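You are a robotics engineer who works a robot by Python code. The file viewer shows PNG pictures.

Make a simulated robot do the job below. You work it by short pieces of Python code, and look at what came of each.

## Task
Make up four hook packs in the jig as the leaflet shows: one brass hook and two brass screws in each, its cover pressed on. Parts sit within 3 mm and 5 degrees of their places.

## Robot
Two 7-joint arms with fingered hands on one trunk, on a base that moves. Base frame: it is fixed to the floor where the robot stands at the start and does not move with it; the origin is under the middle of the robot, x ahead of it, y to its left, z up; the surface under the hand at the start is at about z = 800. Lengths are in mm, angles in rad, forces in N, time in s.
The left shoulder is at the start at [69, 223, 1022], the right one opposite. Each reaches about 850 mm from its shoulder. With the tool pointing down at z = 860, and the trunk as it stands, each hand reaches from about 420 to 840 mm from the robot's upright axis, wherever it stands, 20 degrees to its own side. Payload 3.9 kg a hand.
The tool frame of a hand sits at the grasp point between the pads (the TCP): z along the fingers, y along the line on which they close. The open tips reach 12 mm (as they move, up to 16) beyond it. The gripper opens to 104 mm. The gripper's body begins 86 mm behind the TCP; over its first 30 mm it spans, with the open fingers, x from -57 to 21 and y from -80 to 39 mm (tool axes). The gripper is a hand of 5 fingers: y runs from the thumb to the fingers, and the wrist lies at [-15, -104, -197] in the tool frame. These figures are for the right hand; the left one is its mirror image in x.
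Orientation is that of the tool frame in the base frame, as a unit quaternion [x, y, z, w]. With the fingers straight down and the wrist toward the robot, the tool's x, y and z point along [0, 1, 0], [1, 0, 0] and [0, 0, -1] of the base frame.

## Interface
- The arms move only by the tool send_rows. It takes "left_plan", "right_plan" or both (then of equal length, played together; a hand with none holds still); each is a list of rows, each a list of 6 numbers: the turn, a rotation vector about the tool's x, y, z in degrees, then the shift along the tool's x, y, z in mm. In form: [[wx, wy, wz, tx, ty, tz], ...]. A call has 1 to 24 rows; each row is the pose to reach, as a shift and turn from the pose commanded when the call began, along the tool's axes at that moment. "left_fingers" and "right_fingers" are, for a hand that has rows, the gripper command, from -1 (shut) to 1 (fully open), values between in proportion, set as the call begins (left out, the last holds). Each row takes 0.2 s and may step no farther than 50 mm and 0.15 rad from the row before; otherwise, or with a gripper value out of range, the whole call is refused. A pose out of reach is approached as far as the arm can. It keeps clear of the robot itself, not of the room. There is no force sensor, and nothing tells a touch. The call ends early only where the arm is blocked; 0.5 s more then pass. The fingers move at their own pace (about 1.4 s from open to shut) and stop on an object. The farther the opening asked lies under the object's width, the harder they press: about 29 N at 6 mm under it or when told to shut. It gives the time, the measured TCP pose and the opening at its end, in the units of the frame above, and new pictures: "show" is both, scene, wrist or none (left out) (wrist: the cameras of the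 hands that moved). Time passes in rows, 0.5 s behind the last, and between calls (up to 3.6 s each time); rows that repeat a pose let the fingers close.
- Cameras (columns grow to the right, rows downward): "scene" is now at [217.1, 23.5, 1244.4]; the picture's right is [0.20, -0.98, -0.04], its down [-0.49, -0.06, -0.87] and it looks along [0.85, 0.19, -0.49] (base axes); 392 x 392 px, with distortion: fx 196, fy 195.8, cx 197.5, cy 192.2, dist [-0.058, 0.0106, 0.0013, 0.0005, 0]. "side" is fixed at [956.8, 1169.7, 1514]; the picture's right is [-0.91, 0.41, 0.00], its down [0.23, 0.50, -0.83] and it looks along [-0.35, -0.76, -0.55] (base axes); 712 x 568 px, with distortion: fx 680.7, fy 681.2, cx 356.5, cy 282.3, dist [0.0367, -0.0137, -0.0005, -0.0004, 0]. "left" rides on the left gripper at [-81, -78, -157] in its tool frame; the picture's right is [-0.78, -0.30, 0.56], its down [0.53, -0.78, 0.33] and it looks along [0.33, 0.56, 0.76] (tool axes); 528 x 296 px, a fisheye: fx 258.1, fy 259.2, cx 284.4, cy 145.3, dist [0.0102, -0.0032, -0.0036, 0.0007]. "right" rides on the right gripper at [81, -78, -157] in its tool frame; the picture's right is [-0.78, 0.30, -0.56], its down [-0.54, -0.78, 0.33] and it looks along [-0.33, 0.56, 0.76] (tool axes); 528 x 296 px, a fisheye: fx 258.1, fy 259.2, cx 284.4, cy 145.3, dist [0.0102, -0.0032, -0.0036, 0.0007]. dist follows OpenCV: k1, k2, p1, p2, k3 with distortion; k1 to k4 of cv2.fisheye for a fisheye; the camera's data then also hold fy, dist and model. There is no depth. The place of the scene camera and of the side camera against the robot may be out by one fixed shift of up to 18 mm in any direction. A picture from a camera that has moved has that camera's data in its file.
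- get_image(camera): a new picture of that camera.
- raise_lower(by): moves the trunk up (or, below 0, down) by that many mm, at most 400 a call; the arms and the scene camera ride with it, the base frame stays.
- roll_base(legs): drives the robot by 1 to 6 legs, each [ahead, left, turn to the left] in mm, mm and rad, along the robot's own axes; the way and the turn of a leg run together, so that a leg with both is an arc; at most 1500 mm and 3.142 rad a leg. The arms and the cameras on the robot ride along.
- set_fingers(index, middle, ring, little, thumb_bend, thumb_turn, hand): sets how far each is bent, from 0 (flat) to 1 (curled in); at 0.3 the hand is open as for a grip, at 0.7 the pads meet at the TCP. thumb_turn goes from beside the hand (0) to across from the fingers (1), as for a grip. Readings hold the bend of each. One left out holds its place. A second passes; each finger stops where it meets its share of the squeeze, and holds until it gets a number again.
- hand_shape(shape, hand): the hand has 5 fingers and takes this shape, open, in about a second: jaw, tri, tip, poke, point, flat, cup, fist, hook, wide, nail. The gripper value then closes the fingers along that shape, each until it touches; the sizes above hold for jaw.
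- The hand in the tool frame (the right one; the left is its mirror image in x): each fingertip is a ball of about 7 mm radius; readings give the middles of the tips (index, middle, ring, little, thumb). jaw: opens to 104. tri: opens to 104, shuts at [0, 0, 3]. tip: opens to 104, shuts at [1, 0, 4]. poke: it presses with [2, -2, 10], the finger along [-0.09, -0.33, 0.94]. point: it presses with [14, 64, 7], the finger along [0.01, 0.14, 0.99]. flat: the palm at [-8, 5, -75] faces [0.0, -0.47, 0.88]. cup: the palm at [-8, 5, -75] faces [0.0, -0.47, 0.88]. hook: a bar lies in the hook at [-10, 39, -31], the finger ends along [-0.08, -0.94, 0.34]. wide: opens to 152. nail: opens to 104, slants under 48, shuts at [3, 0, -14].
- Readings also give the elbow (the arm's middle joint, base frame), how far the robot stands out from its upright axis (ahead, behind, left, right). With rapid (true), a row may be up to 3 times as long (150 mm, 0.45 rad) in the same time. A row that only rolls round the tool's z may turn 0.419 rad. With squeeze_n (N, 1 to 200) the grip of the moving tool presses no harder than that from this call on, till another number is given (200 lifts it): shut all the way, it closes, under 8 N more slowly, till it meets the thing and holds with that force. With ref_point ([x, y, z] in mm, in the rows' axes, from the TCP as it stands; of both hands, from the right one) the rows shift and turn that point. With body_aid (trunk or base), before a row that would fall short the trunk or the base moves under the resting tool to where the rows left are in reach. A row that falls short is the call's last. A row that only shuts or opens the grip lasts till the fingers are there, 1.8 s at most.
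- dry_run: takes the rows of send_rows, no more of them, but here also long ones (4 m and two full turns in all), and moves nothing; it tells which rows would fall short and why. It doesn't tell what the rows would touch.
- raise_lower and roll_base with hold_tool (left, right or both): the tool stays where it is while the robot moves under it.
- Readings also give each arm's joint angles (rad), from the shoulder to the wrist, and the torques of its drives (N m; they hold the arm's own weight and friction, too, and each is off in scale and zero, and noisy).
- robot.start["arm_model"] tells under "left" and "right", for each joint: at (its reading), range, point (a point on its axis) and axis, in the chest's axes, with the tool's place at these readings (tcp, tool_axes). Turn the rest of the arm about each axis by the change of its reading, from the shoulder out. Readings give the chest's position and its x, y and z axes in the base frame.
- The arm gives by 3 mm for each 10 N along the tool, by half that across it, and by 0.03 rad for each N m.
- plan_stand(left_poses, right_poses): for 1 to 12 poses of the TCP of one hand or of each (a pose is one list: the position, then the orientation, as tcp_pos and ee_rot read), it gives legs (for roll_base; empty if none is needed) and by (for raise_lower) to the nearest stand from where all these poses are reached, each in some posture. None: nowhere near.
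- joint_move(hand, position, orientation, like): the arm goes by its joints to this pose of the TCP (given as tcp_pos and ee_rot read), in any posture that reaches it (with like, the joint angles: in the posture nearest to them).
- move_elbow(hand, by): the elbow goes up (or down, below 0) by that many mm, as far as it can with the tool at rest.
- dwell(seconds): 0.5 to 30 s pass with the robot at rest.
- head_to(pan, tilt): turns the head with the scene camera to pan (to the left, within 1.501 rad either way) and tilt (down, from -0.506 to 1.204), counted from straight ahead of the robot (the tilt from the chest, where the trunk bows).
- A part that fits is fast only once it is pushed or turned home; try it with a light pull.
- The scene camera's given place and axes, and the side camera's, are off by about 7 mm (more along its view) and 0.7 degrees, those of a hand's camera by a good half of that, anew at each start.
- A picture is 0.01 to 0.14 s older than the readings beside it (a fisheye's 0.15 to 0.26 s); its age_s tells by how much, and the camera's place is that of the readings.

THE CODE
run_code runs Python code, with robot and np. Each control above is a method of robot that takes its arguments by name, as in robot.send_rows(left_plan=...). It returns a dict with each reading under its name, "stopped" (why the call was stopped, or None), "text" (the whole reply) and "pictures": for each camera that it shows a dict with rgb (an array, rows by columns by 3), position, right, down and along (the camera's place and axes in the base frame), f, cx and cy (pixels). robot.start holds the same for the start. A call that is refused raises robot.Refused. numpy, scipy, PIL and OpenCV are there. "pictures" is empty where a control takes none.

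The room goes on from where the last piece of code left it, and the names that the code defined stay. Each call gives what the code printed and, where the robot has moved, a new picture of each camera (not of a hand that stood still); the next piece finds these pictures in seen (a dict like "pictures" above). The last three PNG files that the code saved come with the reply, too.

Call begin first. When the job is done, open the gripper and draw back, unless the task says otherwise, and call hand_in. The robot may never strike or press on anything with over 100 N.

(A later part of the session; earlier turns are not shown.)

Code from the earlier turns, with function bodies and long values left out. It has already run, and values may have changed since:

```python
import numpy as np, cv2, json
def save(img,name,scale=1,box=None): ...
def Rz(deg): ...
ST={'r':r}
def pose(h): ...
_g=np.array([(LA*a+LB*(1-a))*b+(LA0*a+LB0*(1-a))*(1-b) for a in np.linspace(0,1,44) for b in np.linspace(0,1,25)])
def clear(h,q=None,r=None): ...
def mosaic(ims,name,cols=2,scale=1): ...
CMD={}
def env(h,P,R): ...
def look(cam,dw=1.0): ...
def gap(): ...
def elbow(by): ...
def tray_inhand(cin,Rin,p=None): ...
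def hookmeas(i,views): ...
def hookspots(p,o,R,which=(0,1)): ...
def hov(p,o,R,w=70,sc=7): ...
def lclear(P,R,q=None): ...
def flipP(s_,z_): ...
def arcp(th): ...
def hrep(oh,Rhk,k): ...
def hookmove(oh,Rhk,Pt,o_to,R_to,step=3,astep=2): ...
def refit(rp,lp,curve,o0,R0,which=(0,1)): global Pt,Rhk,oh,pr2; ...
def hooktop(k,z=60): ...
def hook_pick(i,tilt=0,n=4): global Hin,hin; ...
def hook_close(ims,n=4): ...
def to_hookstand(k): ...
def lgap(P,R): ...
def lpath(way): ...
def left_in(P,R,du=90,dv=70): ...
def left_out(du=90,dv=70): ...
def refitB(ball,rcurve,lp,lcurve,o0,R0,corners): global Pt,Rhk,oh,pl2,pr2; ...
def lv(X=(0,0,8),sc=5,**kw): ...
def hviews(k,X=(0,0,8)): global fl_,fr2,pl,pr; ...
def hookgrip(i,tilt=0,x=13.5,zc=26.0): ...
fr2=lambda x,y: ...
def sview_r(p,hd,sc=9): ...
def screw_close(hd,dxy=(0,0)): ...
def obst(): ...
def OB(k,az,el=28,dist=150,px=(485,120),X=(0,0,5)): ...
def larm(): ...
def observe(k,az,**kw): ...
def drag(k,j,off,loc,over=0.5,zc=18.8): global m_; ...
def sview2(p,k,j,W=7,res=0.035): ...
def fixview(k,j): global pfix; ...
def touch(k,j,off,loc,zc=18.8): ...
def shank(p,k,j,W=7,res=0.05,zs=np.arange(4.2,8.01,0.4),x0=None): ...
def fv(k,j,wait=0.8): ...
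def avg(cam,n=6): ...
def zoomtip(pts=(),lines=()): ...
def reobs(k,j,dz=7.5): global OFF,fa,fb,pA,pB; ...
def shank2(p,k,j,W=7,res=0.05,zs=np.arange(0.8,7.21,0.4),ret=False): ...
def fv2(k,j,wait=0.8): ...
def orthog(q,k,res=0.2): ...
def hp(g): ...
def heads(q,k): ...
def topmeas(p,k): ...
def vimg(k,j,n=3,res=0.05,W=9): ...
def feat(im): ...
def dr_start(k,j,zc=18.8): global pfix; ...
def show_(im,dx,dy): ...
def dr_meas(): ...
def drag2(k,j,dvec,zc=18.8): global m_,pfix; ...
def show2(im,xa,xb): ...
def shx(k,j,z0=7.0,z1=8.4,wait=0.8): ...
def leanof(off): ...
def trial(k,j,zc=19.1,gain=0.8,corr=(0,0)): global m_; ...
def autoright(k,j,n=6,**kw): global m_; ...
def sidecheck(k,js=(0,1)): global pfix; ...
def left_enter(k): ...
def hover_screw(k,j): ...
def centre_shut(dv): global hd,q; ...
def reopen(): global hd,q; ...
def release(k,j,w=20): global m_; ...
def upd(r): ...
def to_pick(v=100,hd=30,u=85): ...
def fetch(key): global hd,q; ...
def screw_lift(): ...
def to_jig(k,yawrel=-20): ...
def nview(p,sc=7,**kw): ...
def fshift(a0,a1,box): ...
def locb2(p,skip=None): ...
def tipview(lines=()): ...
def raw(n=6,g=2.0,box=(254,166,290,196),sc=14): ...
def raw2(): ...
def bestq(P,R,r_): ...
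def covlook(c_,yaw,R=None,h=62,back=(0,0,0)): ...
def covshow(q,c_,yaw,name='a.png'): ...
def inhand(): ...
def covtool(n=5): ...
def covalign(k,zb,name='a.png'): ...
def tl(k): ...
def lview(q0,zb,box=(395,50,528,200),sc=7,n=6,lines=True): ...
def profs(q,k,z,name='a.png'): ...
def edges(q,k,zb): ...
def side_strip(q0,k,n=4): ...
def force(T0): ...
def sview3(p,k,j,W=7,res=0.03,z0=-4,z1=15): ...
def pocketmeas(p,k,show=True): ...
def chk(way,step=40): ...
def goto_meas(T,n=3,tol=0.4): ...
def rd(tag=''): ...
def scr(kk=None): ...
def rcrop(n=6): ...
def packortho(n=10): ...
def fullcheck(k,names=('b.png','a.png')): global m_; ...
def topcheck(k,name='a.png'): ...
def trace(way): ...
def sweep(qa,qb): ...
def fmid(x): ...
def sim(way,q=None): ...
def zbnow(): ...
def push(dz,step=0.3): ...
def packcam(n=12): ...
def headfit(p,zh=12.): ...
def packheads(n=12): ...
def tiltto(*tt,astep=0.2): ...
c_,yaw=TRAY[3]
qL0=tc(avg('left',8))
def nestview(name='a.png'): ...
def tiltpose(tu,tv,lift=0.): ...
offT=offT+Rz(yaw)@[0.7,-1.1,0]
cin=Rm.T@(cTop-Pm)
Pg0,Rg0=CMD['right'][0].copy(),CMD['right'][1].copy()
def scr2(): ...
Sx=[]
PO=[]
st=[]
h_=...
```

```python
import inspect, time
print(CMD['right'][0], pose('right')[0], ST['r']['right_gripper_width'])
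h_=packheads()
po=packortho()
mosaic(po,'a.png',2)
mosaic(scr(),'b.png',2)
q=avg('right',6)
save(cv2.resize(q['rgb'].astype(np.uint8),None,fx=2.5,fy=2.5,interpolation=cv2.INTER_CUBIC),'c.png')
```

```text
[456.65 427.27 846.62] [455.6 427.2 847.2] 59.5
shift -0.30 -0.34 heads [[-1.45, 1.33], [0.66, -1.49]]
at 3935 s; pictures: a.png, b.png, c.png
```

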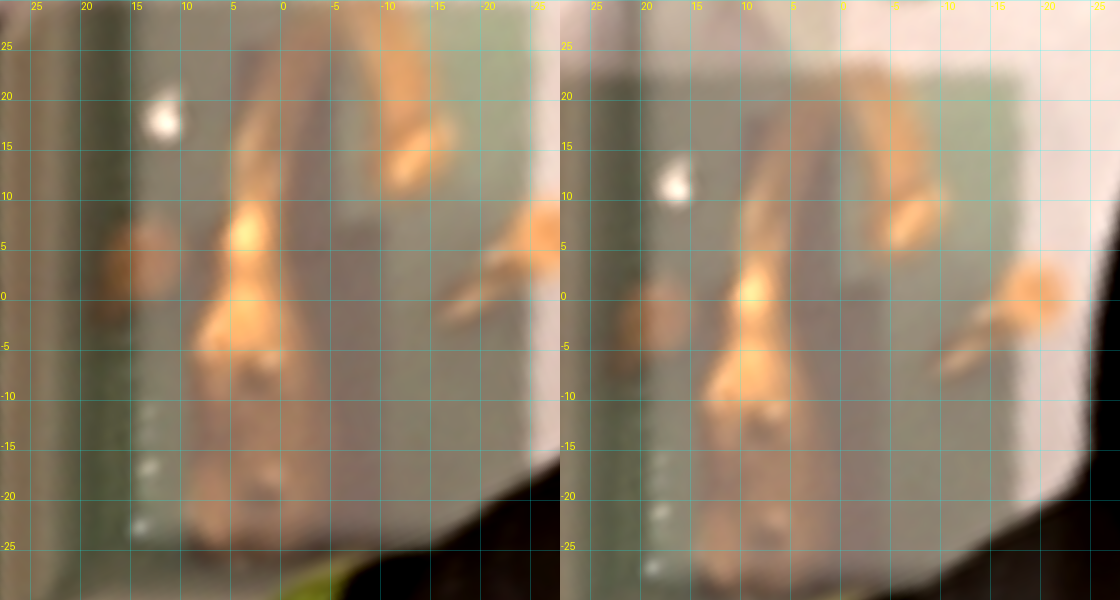

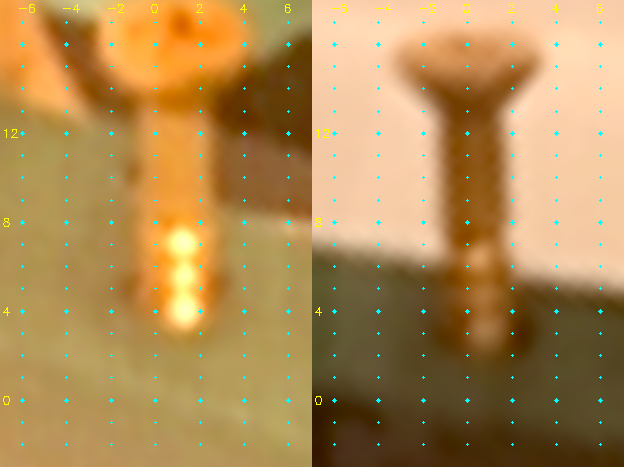

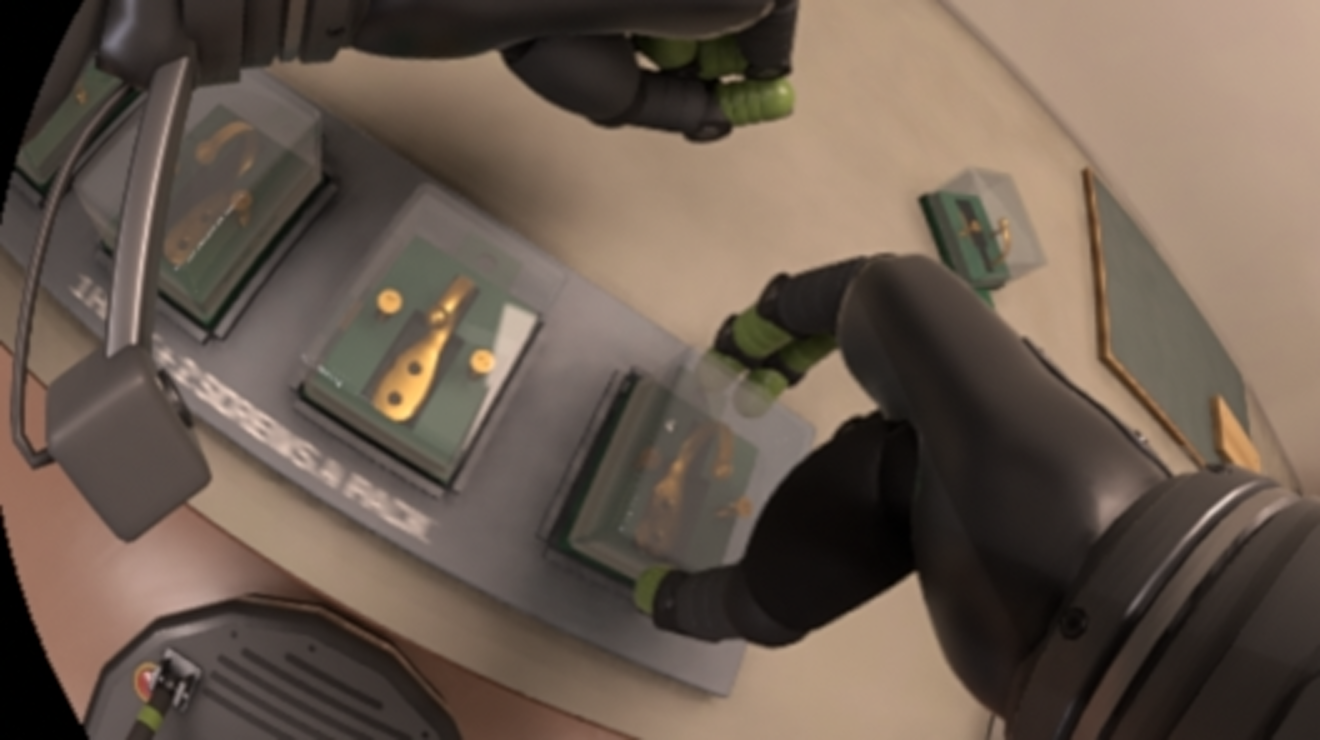

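```python
print('left cam in pack frame',Rz(yaw).T@(qL0['position']-c_))
pc=packcam(2); print('right cam in pack frame',Rz(yaw).T@(pc['position']-c_))
print(c_,np.degrees(yaw),offT,Pg0,Rz(yaw).T@(Pg0-c_),Rz(yaw).T@Rg0,cin)
ql=avg('left',6)
save(cv2.resize(ql['rgb'].astype(np.uint8),None,fx=2.5,fy=2.5,interpolation=cv2.INTER_CUBIC),'c.png')
```

```text
left cam in pack frame [-61.83 116.66  76.06]
right cam in pack frame [-83.97  86.09 182.98]
[453.84 429.47 826.2 ] -400.6550484396356 [-0.02 -1.01  0.  ] [454.44 429.4  843.5 ] [ 0.6 -0.  17.3] [[-0.  1.  0.]
 [ 1. -0. -0.]
 [ 0. -0. -1.]] [ -0.84   0.48 -10.23]
at 3935 s; pictures: c.png
```

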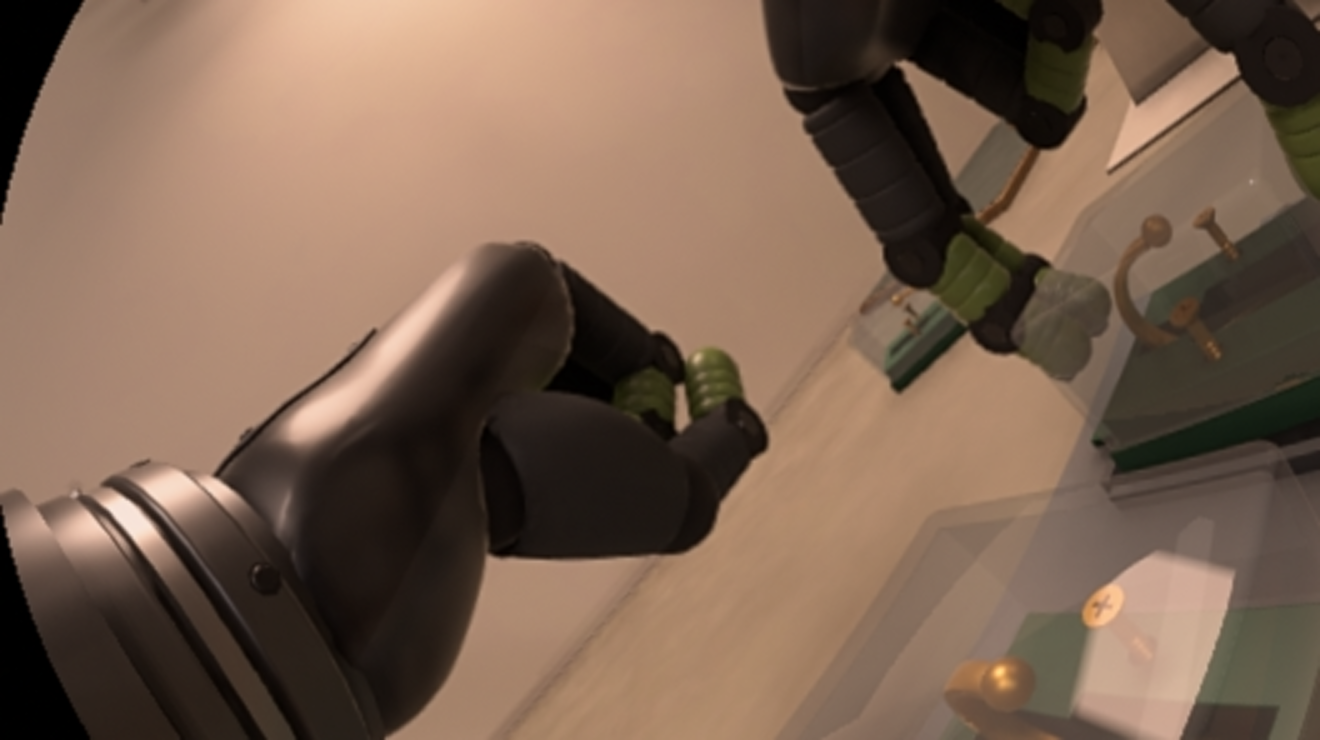

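```python
print('now',clear('right'),env('right',*pose('right')))
for t_ in [(11,-10,0),(16,-14,0.5),(20,-14,1),(22,-10,1),(18,-18,1),(25,0,1),(25,-16,1),(20,10,1)]:
    print(t_,end=' '); chk([tiltpose(8,-6,0),tiltpose(*t_)],step=5)
print(ST['r']['right_joint angles'],ST['r']['right_elbow'],_g.min(0),_g.max(0))
print([j['range'] for j in robot.start['arm_model']['right']['joints']] if 'joints' in robot.start['arm_model']['right'] else robot.start['arm_model']['right'].keys())
```

```text
now [224. 195. 210.] [154. 443.  30.]
(11, -10, 0) path clear/env [225. 178. 191. 134. 433.  30.] ikerr 0.000
(16, -14, 0.5) path clear/env [225. 164. 175. 119. 426.  30.] ikerr 0.000
(20, -14, 1) path clear/env [225. 154. 170. 113. 422.  28.] ikerr 0.000
(22, -10, 1) path clear/env [222. 155. 181. 123. 419.  25.] ikerr 0.000
(18, -18, 1) path clear/env [225. 153. 160. 103. 424.  30.] ikerr 0.000
(25, 0, 1) path clear/env [204. 160. 202. 148. 415.  18.] ikerr 0.000
(25, -16, 1) path clear/env [225. 138. 154.  94. 416.  26.] ikerr 0.000
(20, 10, 1) path clear/env [194. 174. 202. 148. 419.  24.] ikerr 0.000
[0.836, 0.553, -1.379, 1.979, 0.363, -1.44, 1.395] [244.0, 134.0, 1051.1] [ 310. -218.  800.] [ 518.  220. 1051.]
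dict_keys(['at', 'range', 'point', 'axis', 'slides', 'tcp', 'tool_axes'])
at 3935 s; pictures: none, as the robot has not moved
```

```python
def lv(n=6):
    ql=avg('left',n)['rgb']; x0,y0,x1,y1=425,60,528,200
    im=cv2.resize(ql[y0:y1,x0:x1].astype(np.float32),None,fx=5,fy=5,interpolation=cv2.INTER_CUBIC); lo,hi=np.percentile(im,1),np.percentile(im,97)
    return (np.clip((im-lo)/(hi-lo),0,1)**0.8*255).astype(np.uint8)
ims=[lv()]
tiltto((11,-10,0),astep=0.4); ims.append(lv())
tiltto((16,-14,0.6),astep=0.4); ims.append(lv())
mosaic(ims,'a.png',3); mosaic(packortho(),'b.png',2)
print(ST['r']['right_gripper_width'],ST['r']['right_joint angles'])
```

```text
tilt u 11.0 v -9.9 [-1.1  1.4 -0.1] shift 0.25 0.03 heads [[0.21, 0.86], [0.17, -1.48]]
tilt u 15.9 v -14.0 [-1.5 -0.1  1.1] shift -1.15 -0.30 heads [[1.21, 1.04], [1.68, -1.29]]
59.6 [0.86, 0.639, -1.258, 1.892, 0.735, -1.258, 1.271]
at 3950 s; pictures: scene, right, side, a.png, b.png
```

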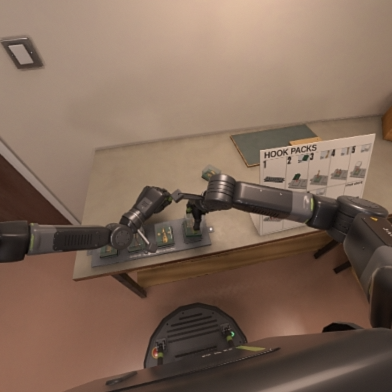

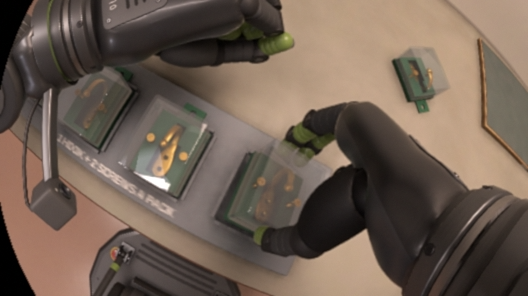

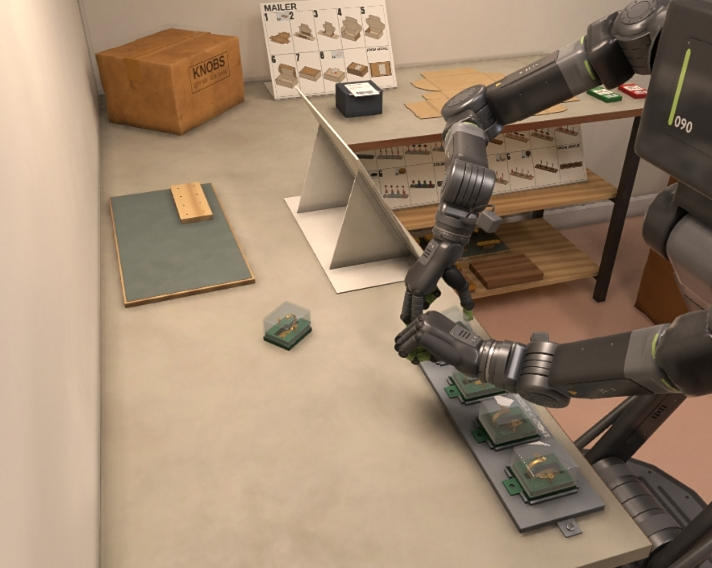

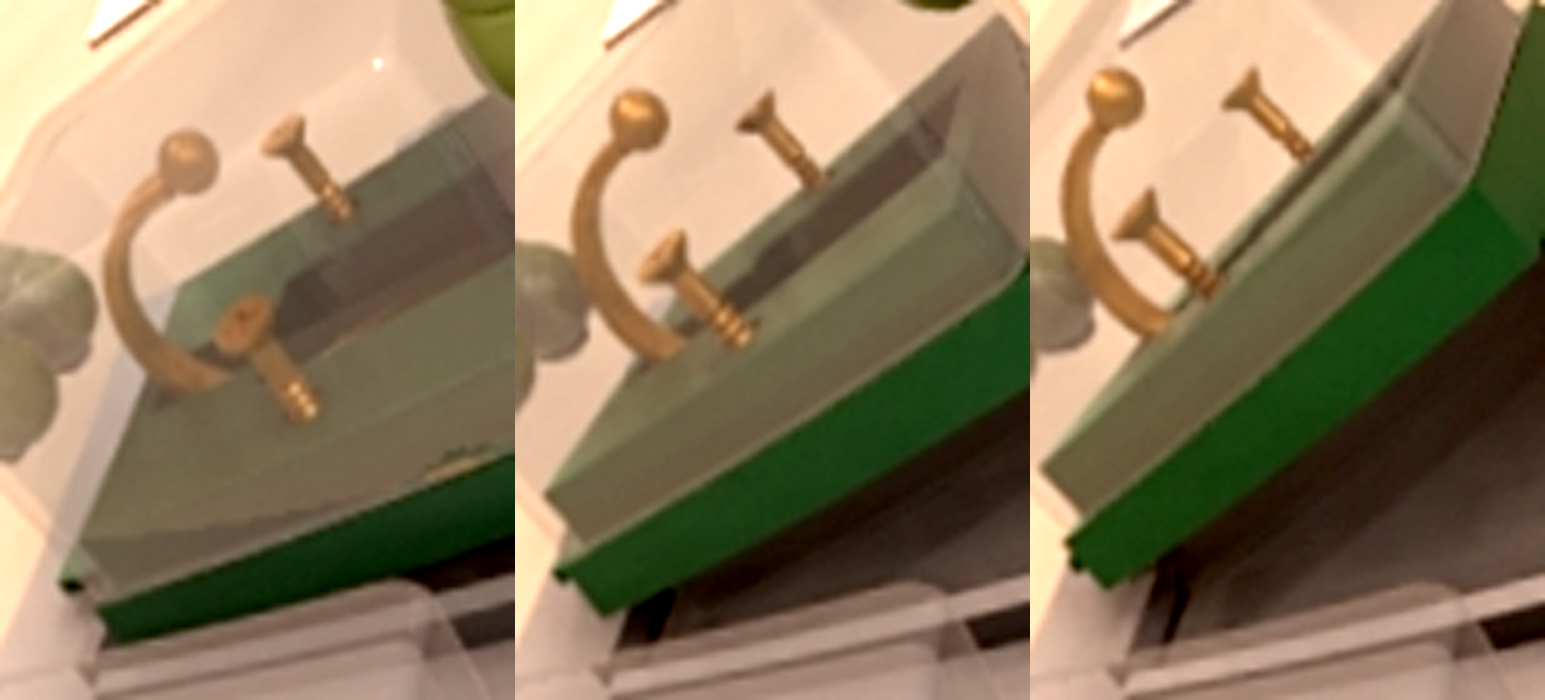

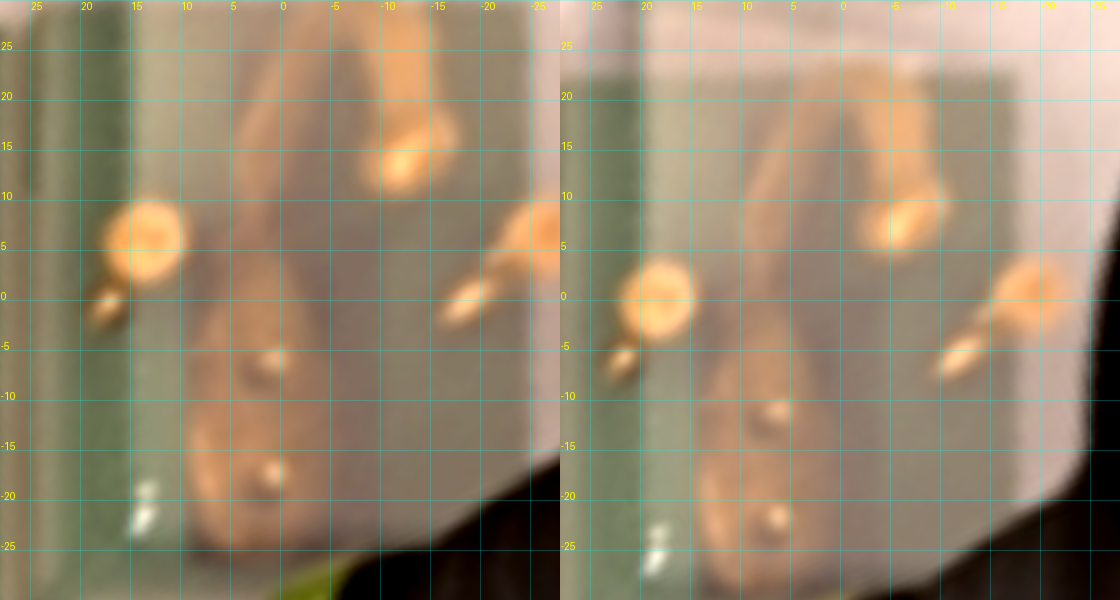

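```python
def rawheads(n=12):
    h_=headfit(packcam(n)); print('raw',np.round(h_,2).tolist()); return h_
rawheads()
print('gap',gap())
tiltto((18,-17,1.0),astep=0.4); rawheads(); ims=[lv()]
upd(robot.dwell(seconds=8)); rawheads(); ims.append(lv())
mosaic(ims,'a.png',2); mosaic(packortho(),'b.png',2)
print(ST['r']['right_gripper_width'],clear('right'),env('right',*pose('right')))
```

```text
raw [[-0.01, 0.76], [0.54, -1.52]]
gap 49.03949348262442
tilt u 17.6 v -16.8 [-0.5 -0.2  0.8] shift -0.07 -0.02 heads [[0.27, -0.84], [0.62, -1.6]]
raw [[0.19, -0.88], [0.47, -1.68]]
raw [[0.35, -1.12], [0.68, -1.88]]
59.5 [241. 158. 166.] [109. 425.  32.]
at 3962 s; pictures: scene, right, side, a.png, b.png
```

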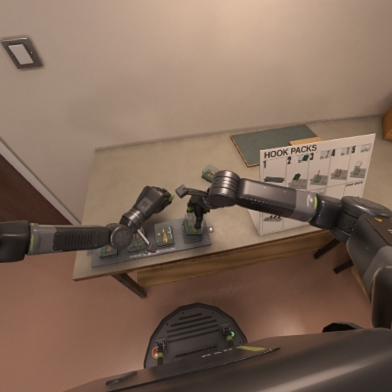

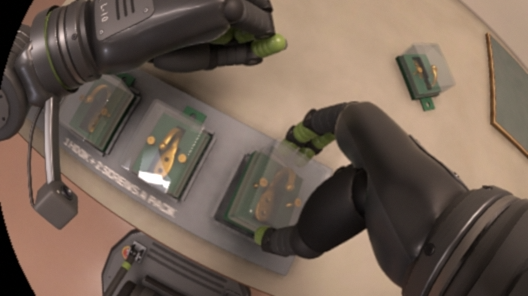

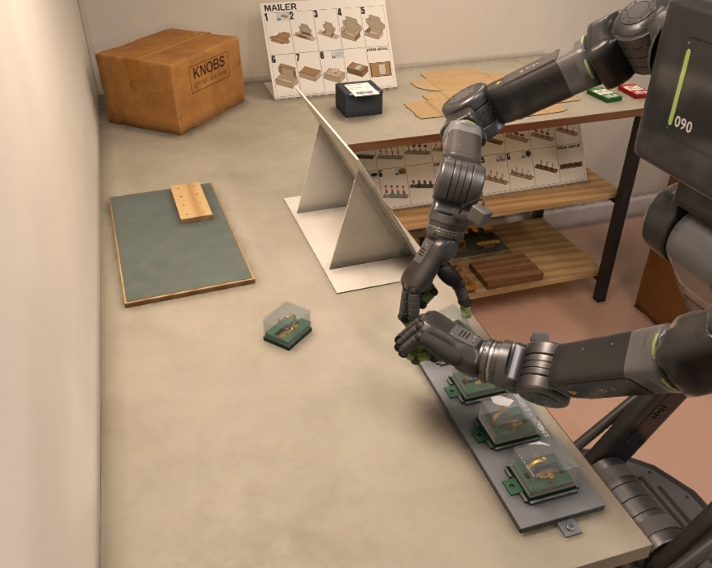

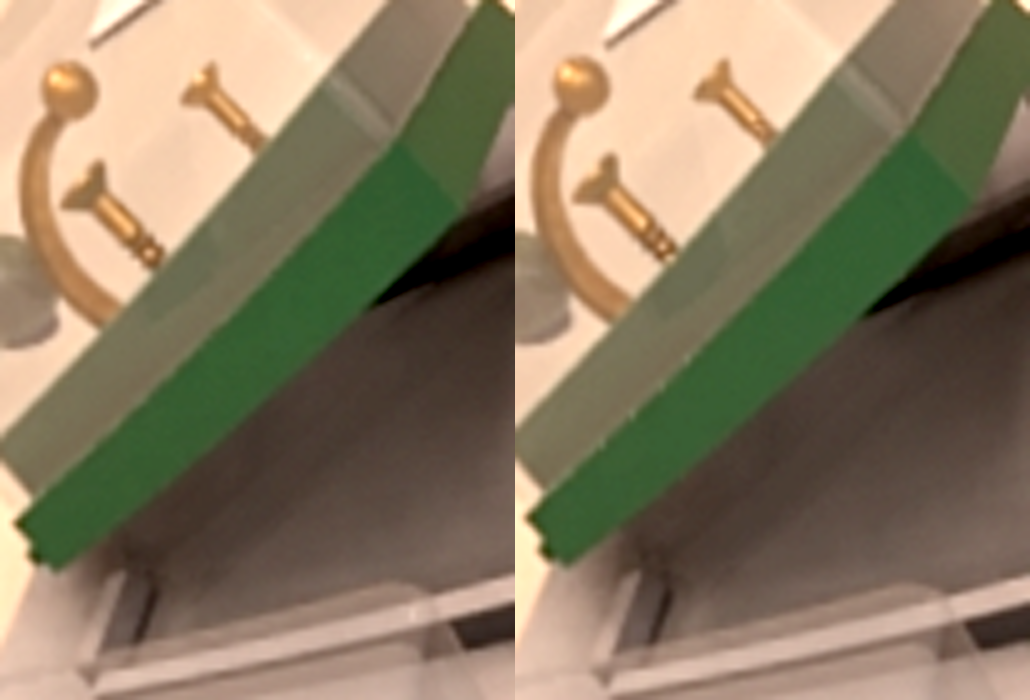

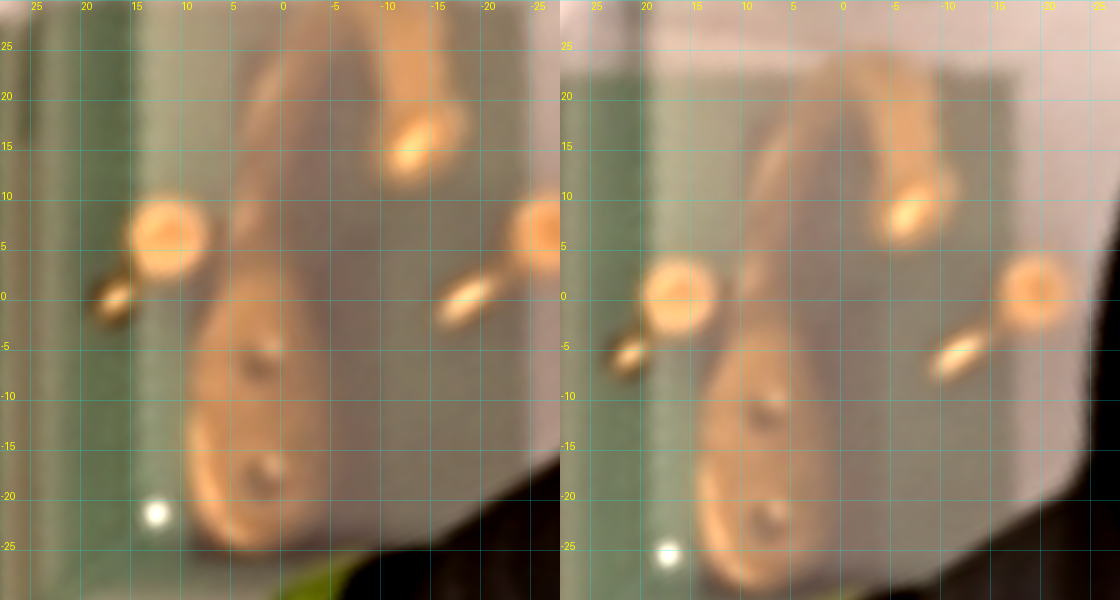

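```python
tiltto((16,-14,0.6),(11,-10,0),astep=0.3); rawheads(); ims=[lv()]; po=packortho()
tiltto((4.1,-3.2,-0.4),astep=0.25); rawheads(); ims.append(lv()); po+=packortho()
mosaic(ims,'a.png',2); mosaic(po,'b.png',2); nestview('c.png')
print(ST['r']['right_gripper_width'])
```

```text
tilt u 11.1 v -10.3 [-2.3  1.4 -0. ] shift 0.35 -0.34 heads [[-0.04, -0.6], [0.29, -1.4]]
raw [[0.32, -0.98], [0.57, -1.73]]
tilt u 3.9 v -3.5 [-0.7 -0.1  0.7] shift 0.05 0.01 heads [[0.2, -0.66], [0.4, -1.54]]
raw [[0.1, -0.65], [0.51, -1.53]]
59.5
at 3980 s; pictures: scene, right, side, a.png, b.png, c.png
```

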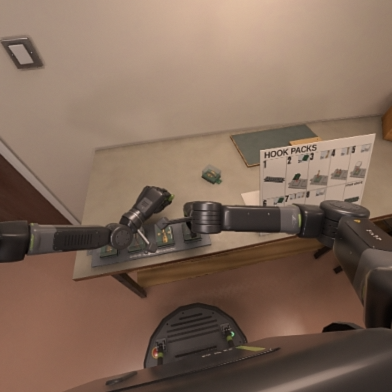

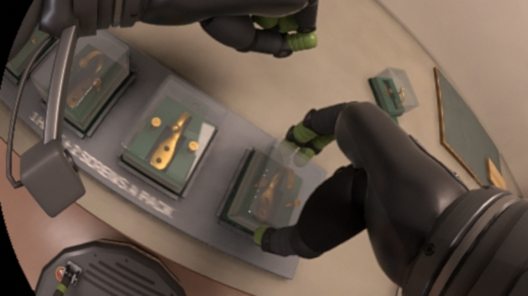

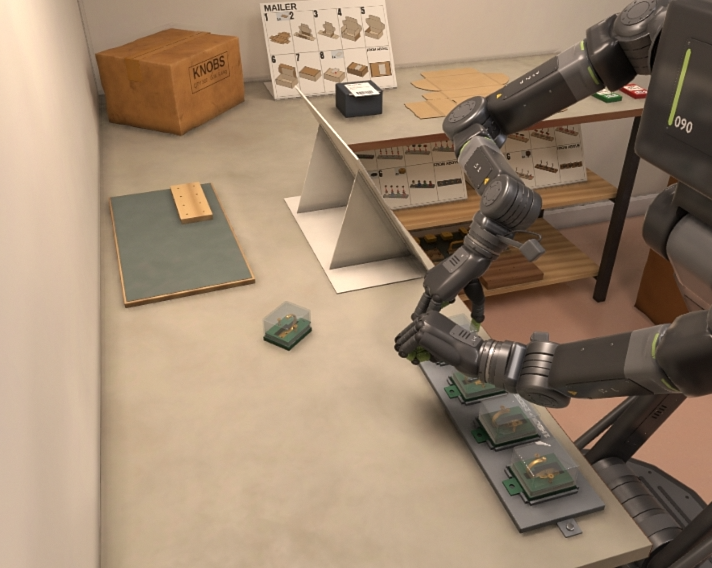

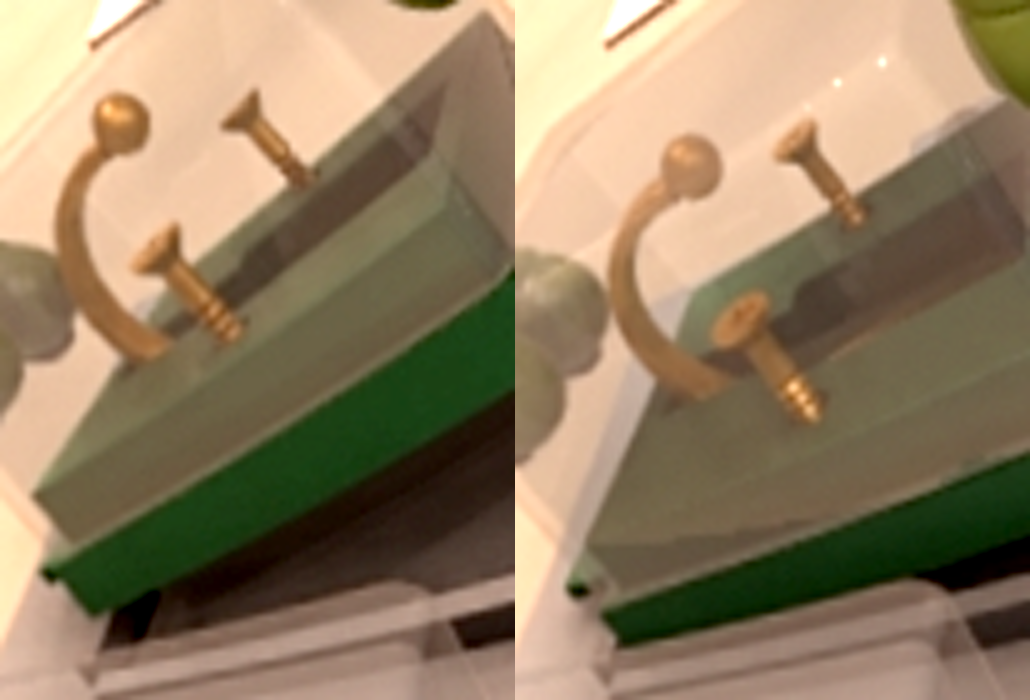

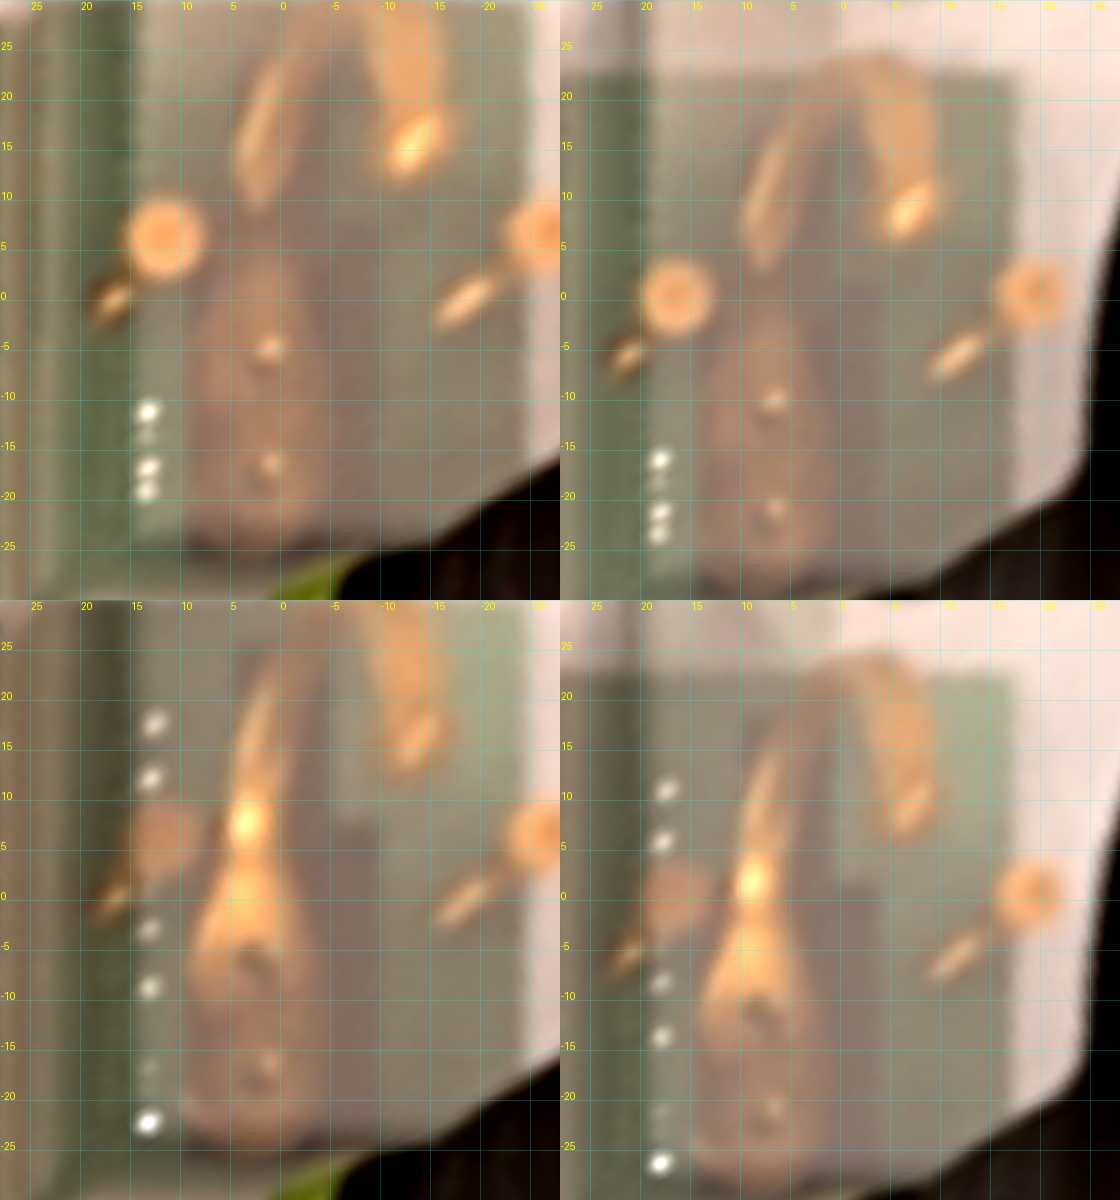

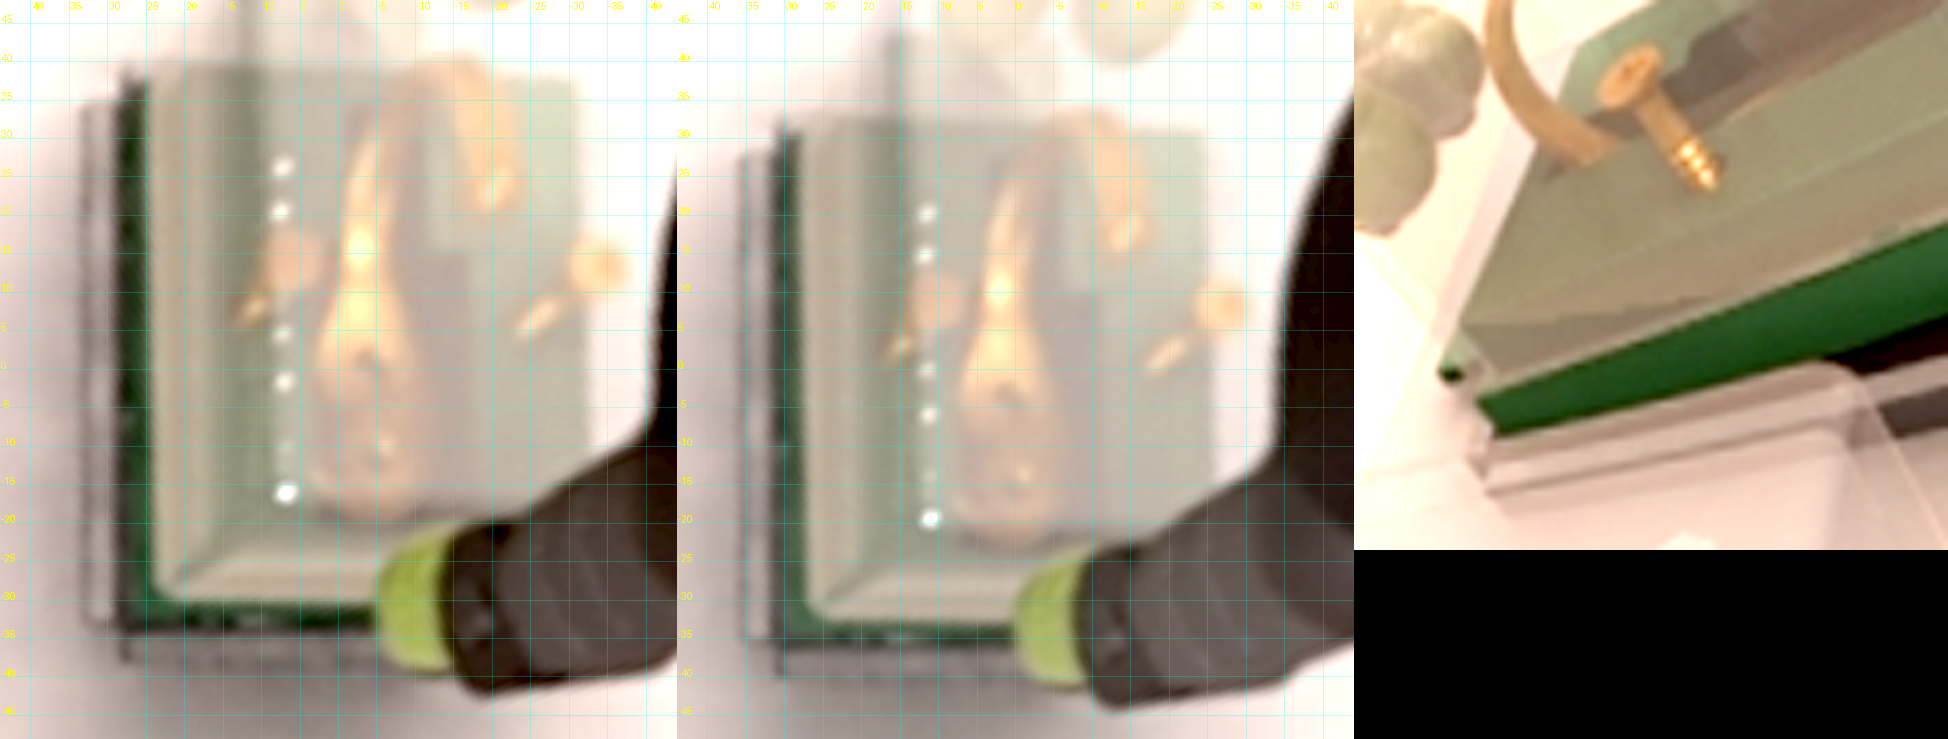

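```python
tiltto((0.7,-2,-0.3),astep=0.17); s1=side_strip(qL0,3); ims=[lv()]
tiltto((0.5,-0.9,-0.4),astep=0.17); s2=side_strip(qL0,3); ims.append(lv())
mosaic([s1,s2],'a.png',2); mosaic(ims,'b.png',2); nestview('c.png')
```

```text
tilt u 0.6 v -2.1 [-0.8 -0.8 -0.5] shift -0.25 -0.04 heads [[0.53, -0.66], [0.71, -1.43]]
tilt u 0.4 v -1.1 [ 0.3 -0.5  1.5] shift -0.27 0.01 heads [[0.64, -0.83], [0.75, -1.59]]
at 3987 s; pictures: scene, right, side, a.png, b.png, c.png
```

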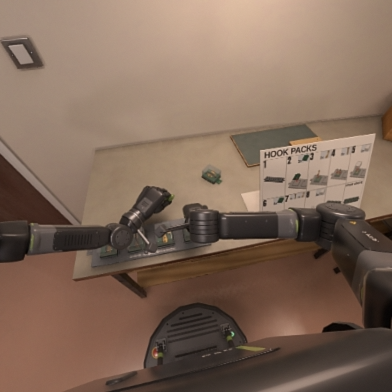

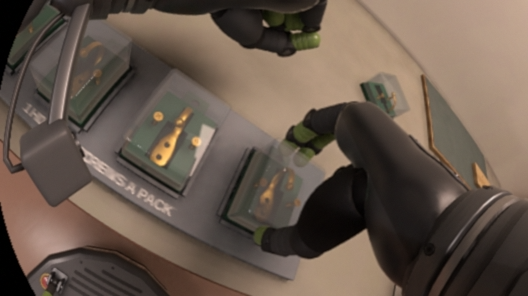

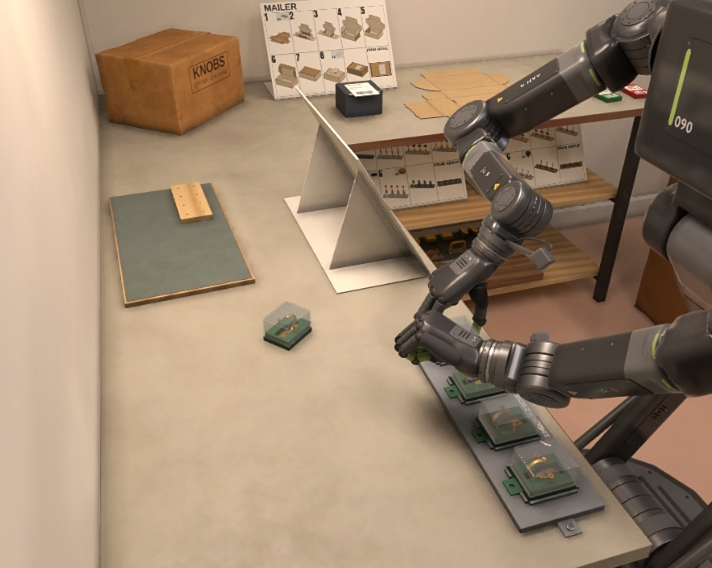

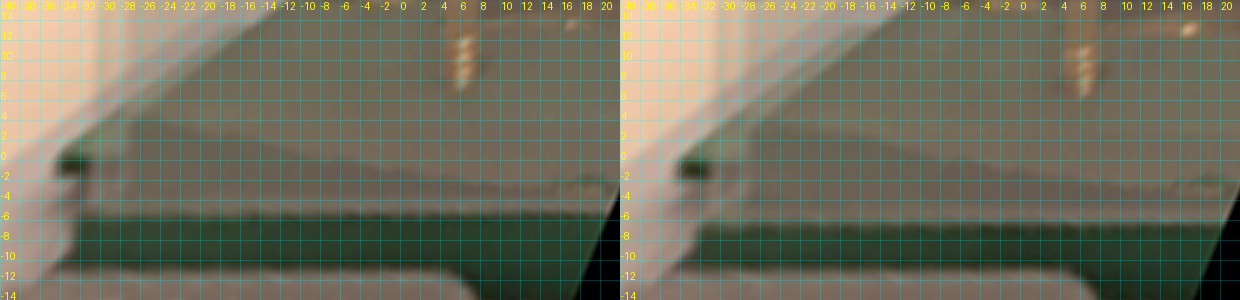

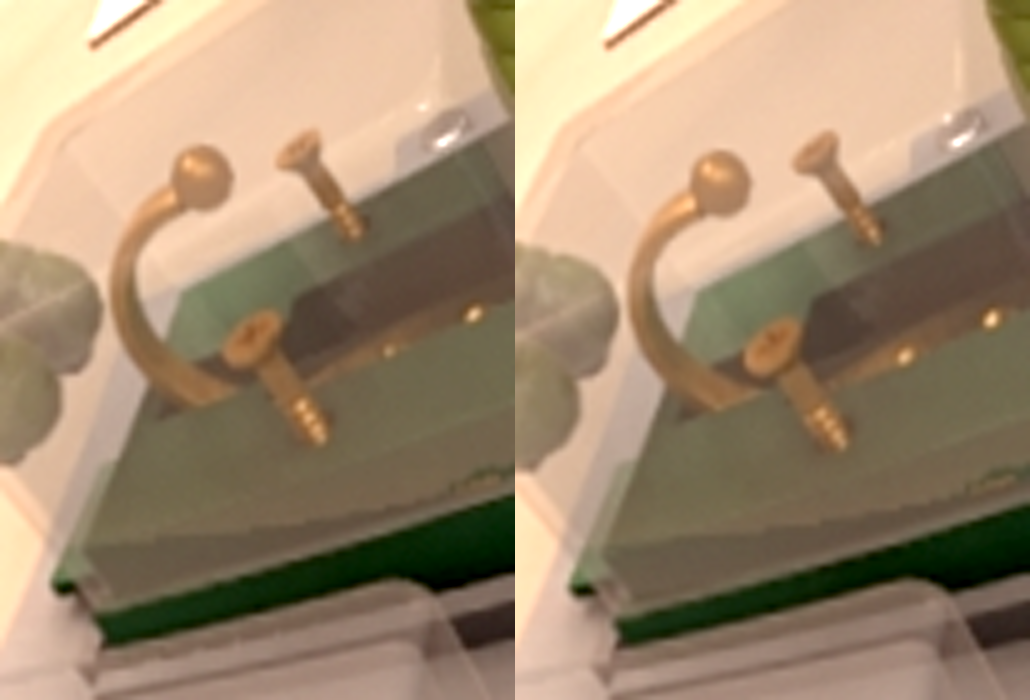

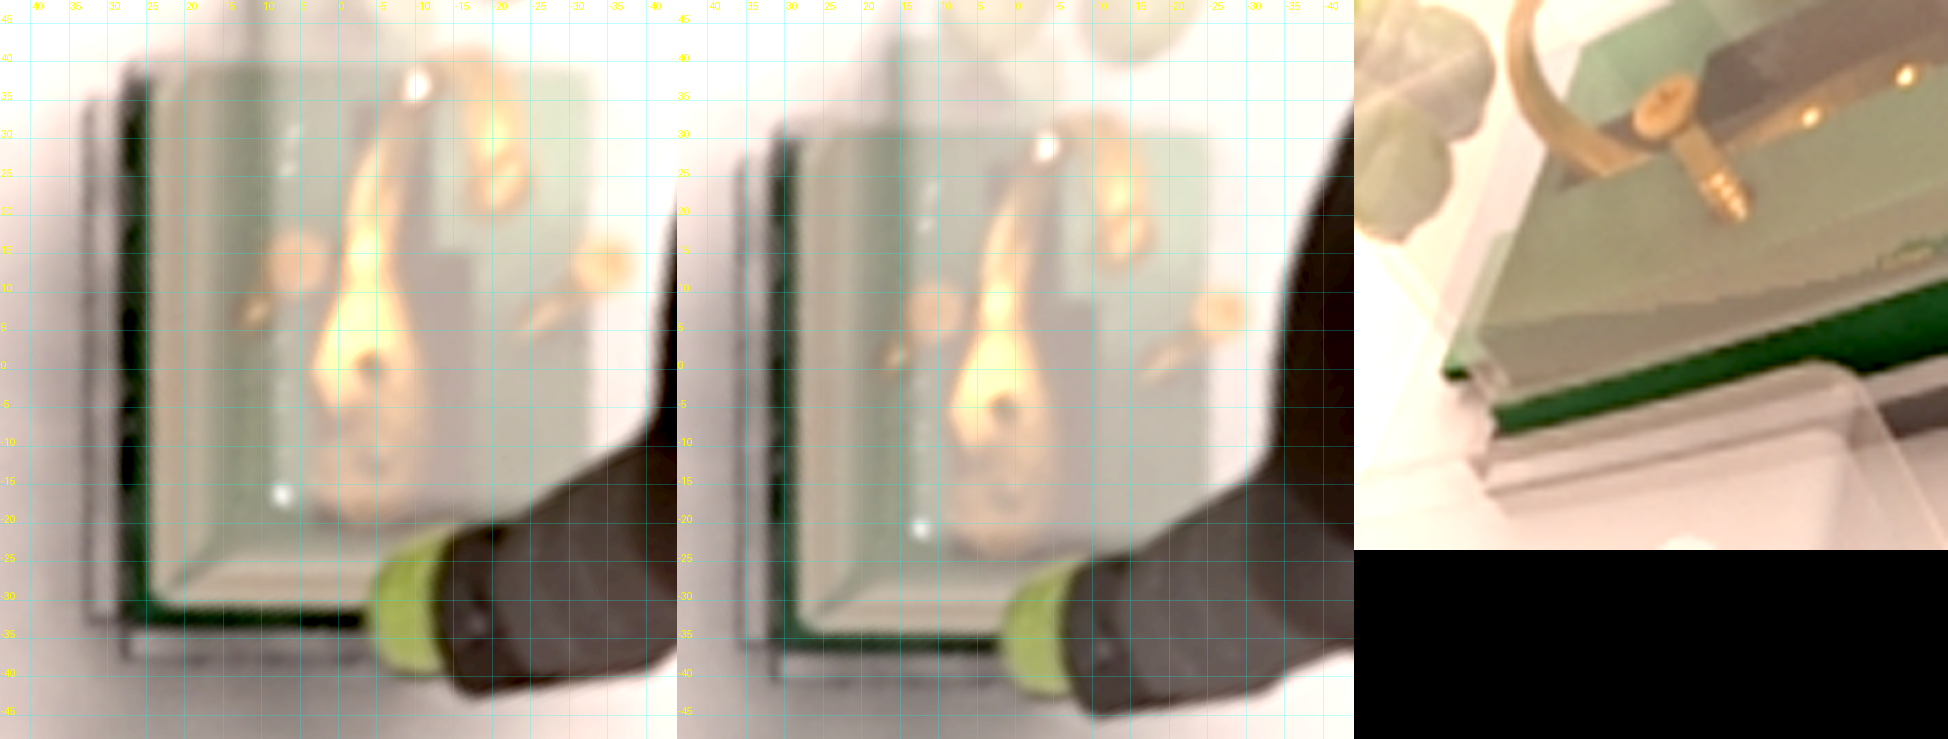

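```python
tiltto((0.3,-0.1,-0.6),astep=0.17); s1=side_strip(qL0,3)
push(-0.6,0.1); look('right',0.6); print(np.round(pose('right')[0]-CMD['right'][0],1)); packheads(); s2=side_strip(qL0,3)
mosaic([s1,s2],'a.png',2); nestview('c.png')
```

```text
tilt u 0.3 v 0.0 [-1.2 -0.6  1.6] shift -0.19 -0.19 heads [[0.53, -0.74], [0.65, -1.34]]
[-1.2 -0.3  2.1]
shift 0.27 -0.11 heads [[-2.11, 1.55], [-1.6, 1.27]]
at 3991 s; pictures: scene, side, a.png, c.png
```

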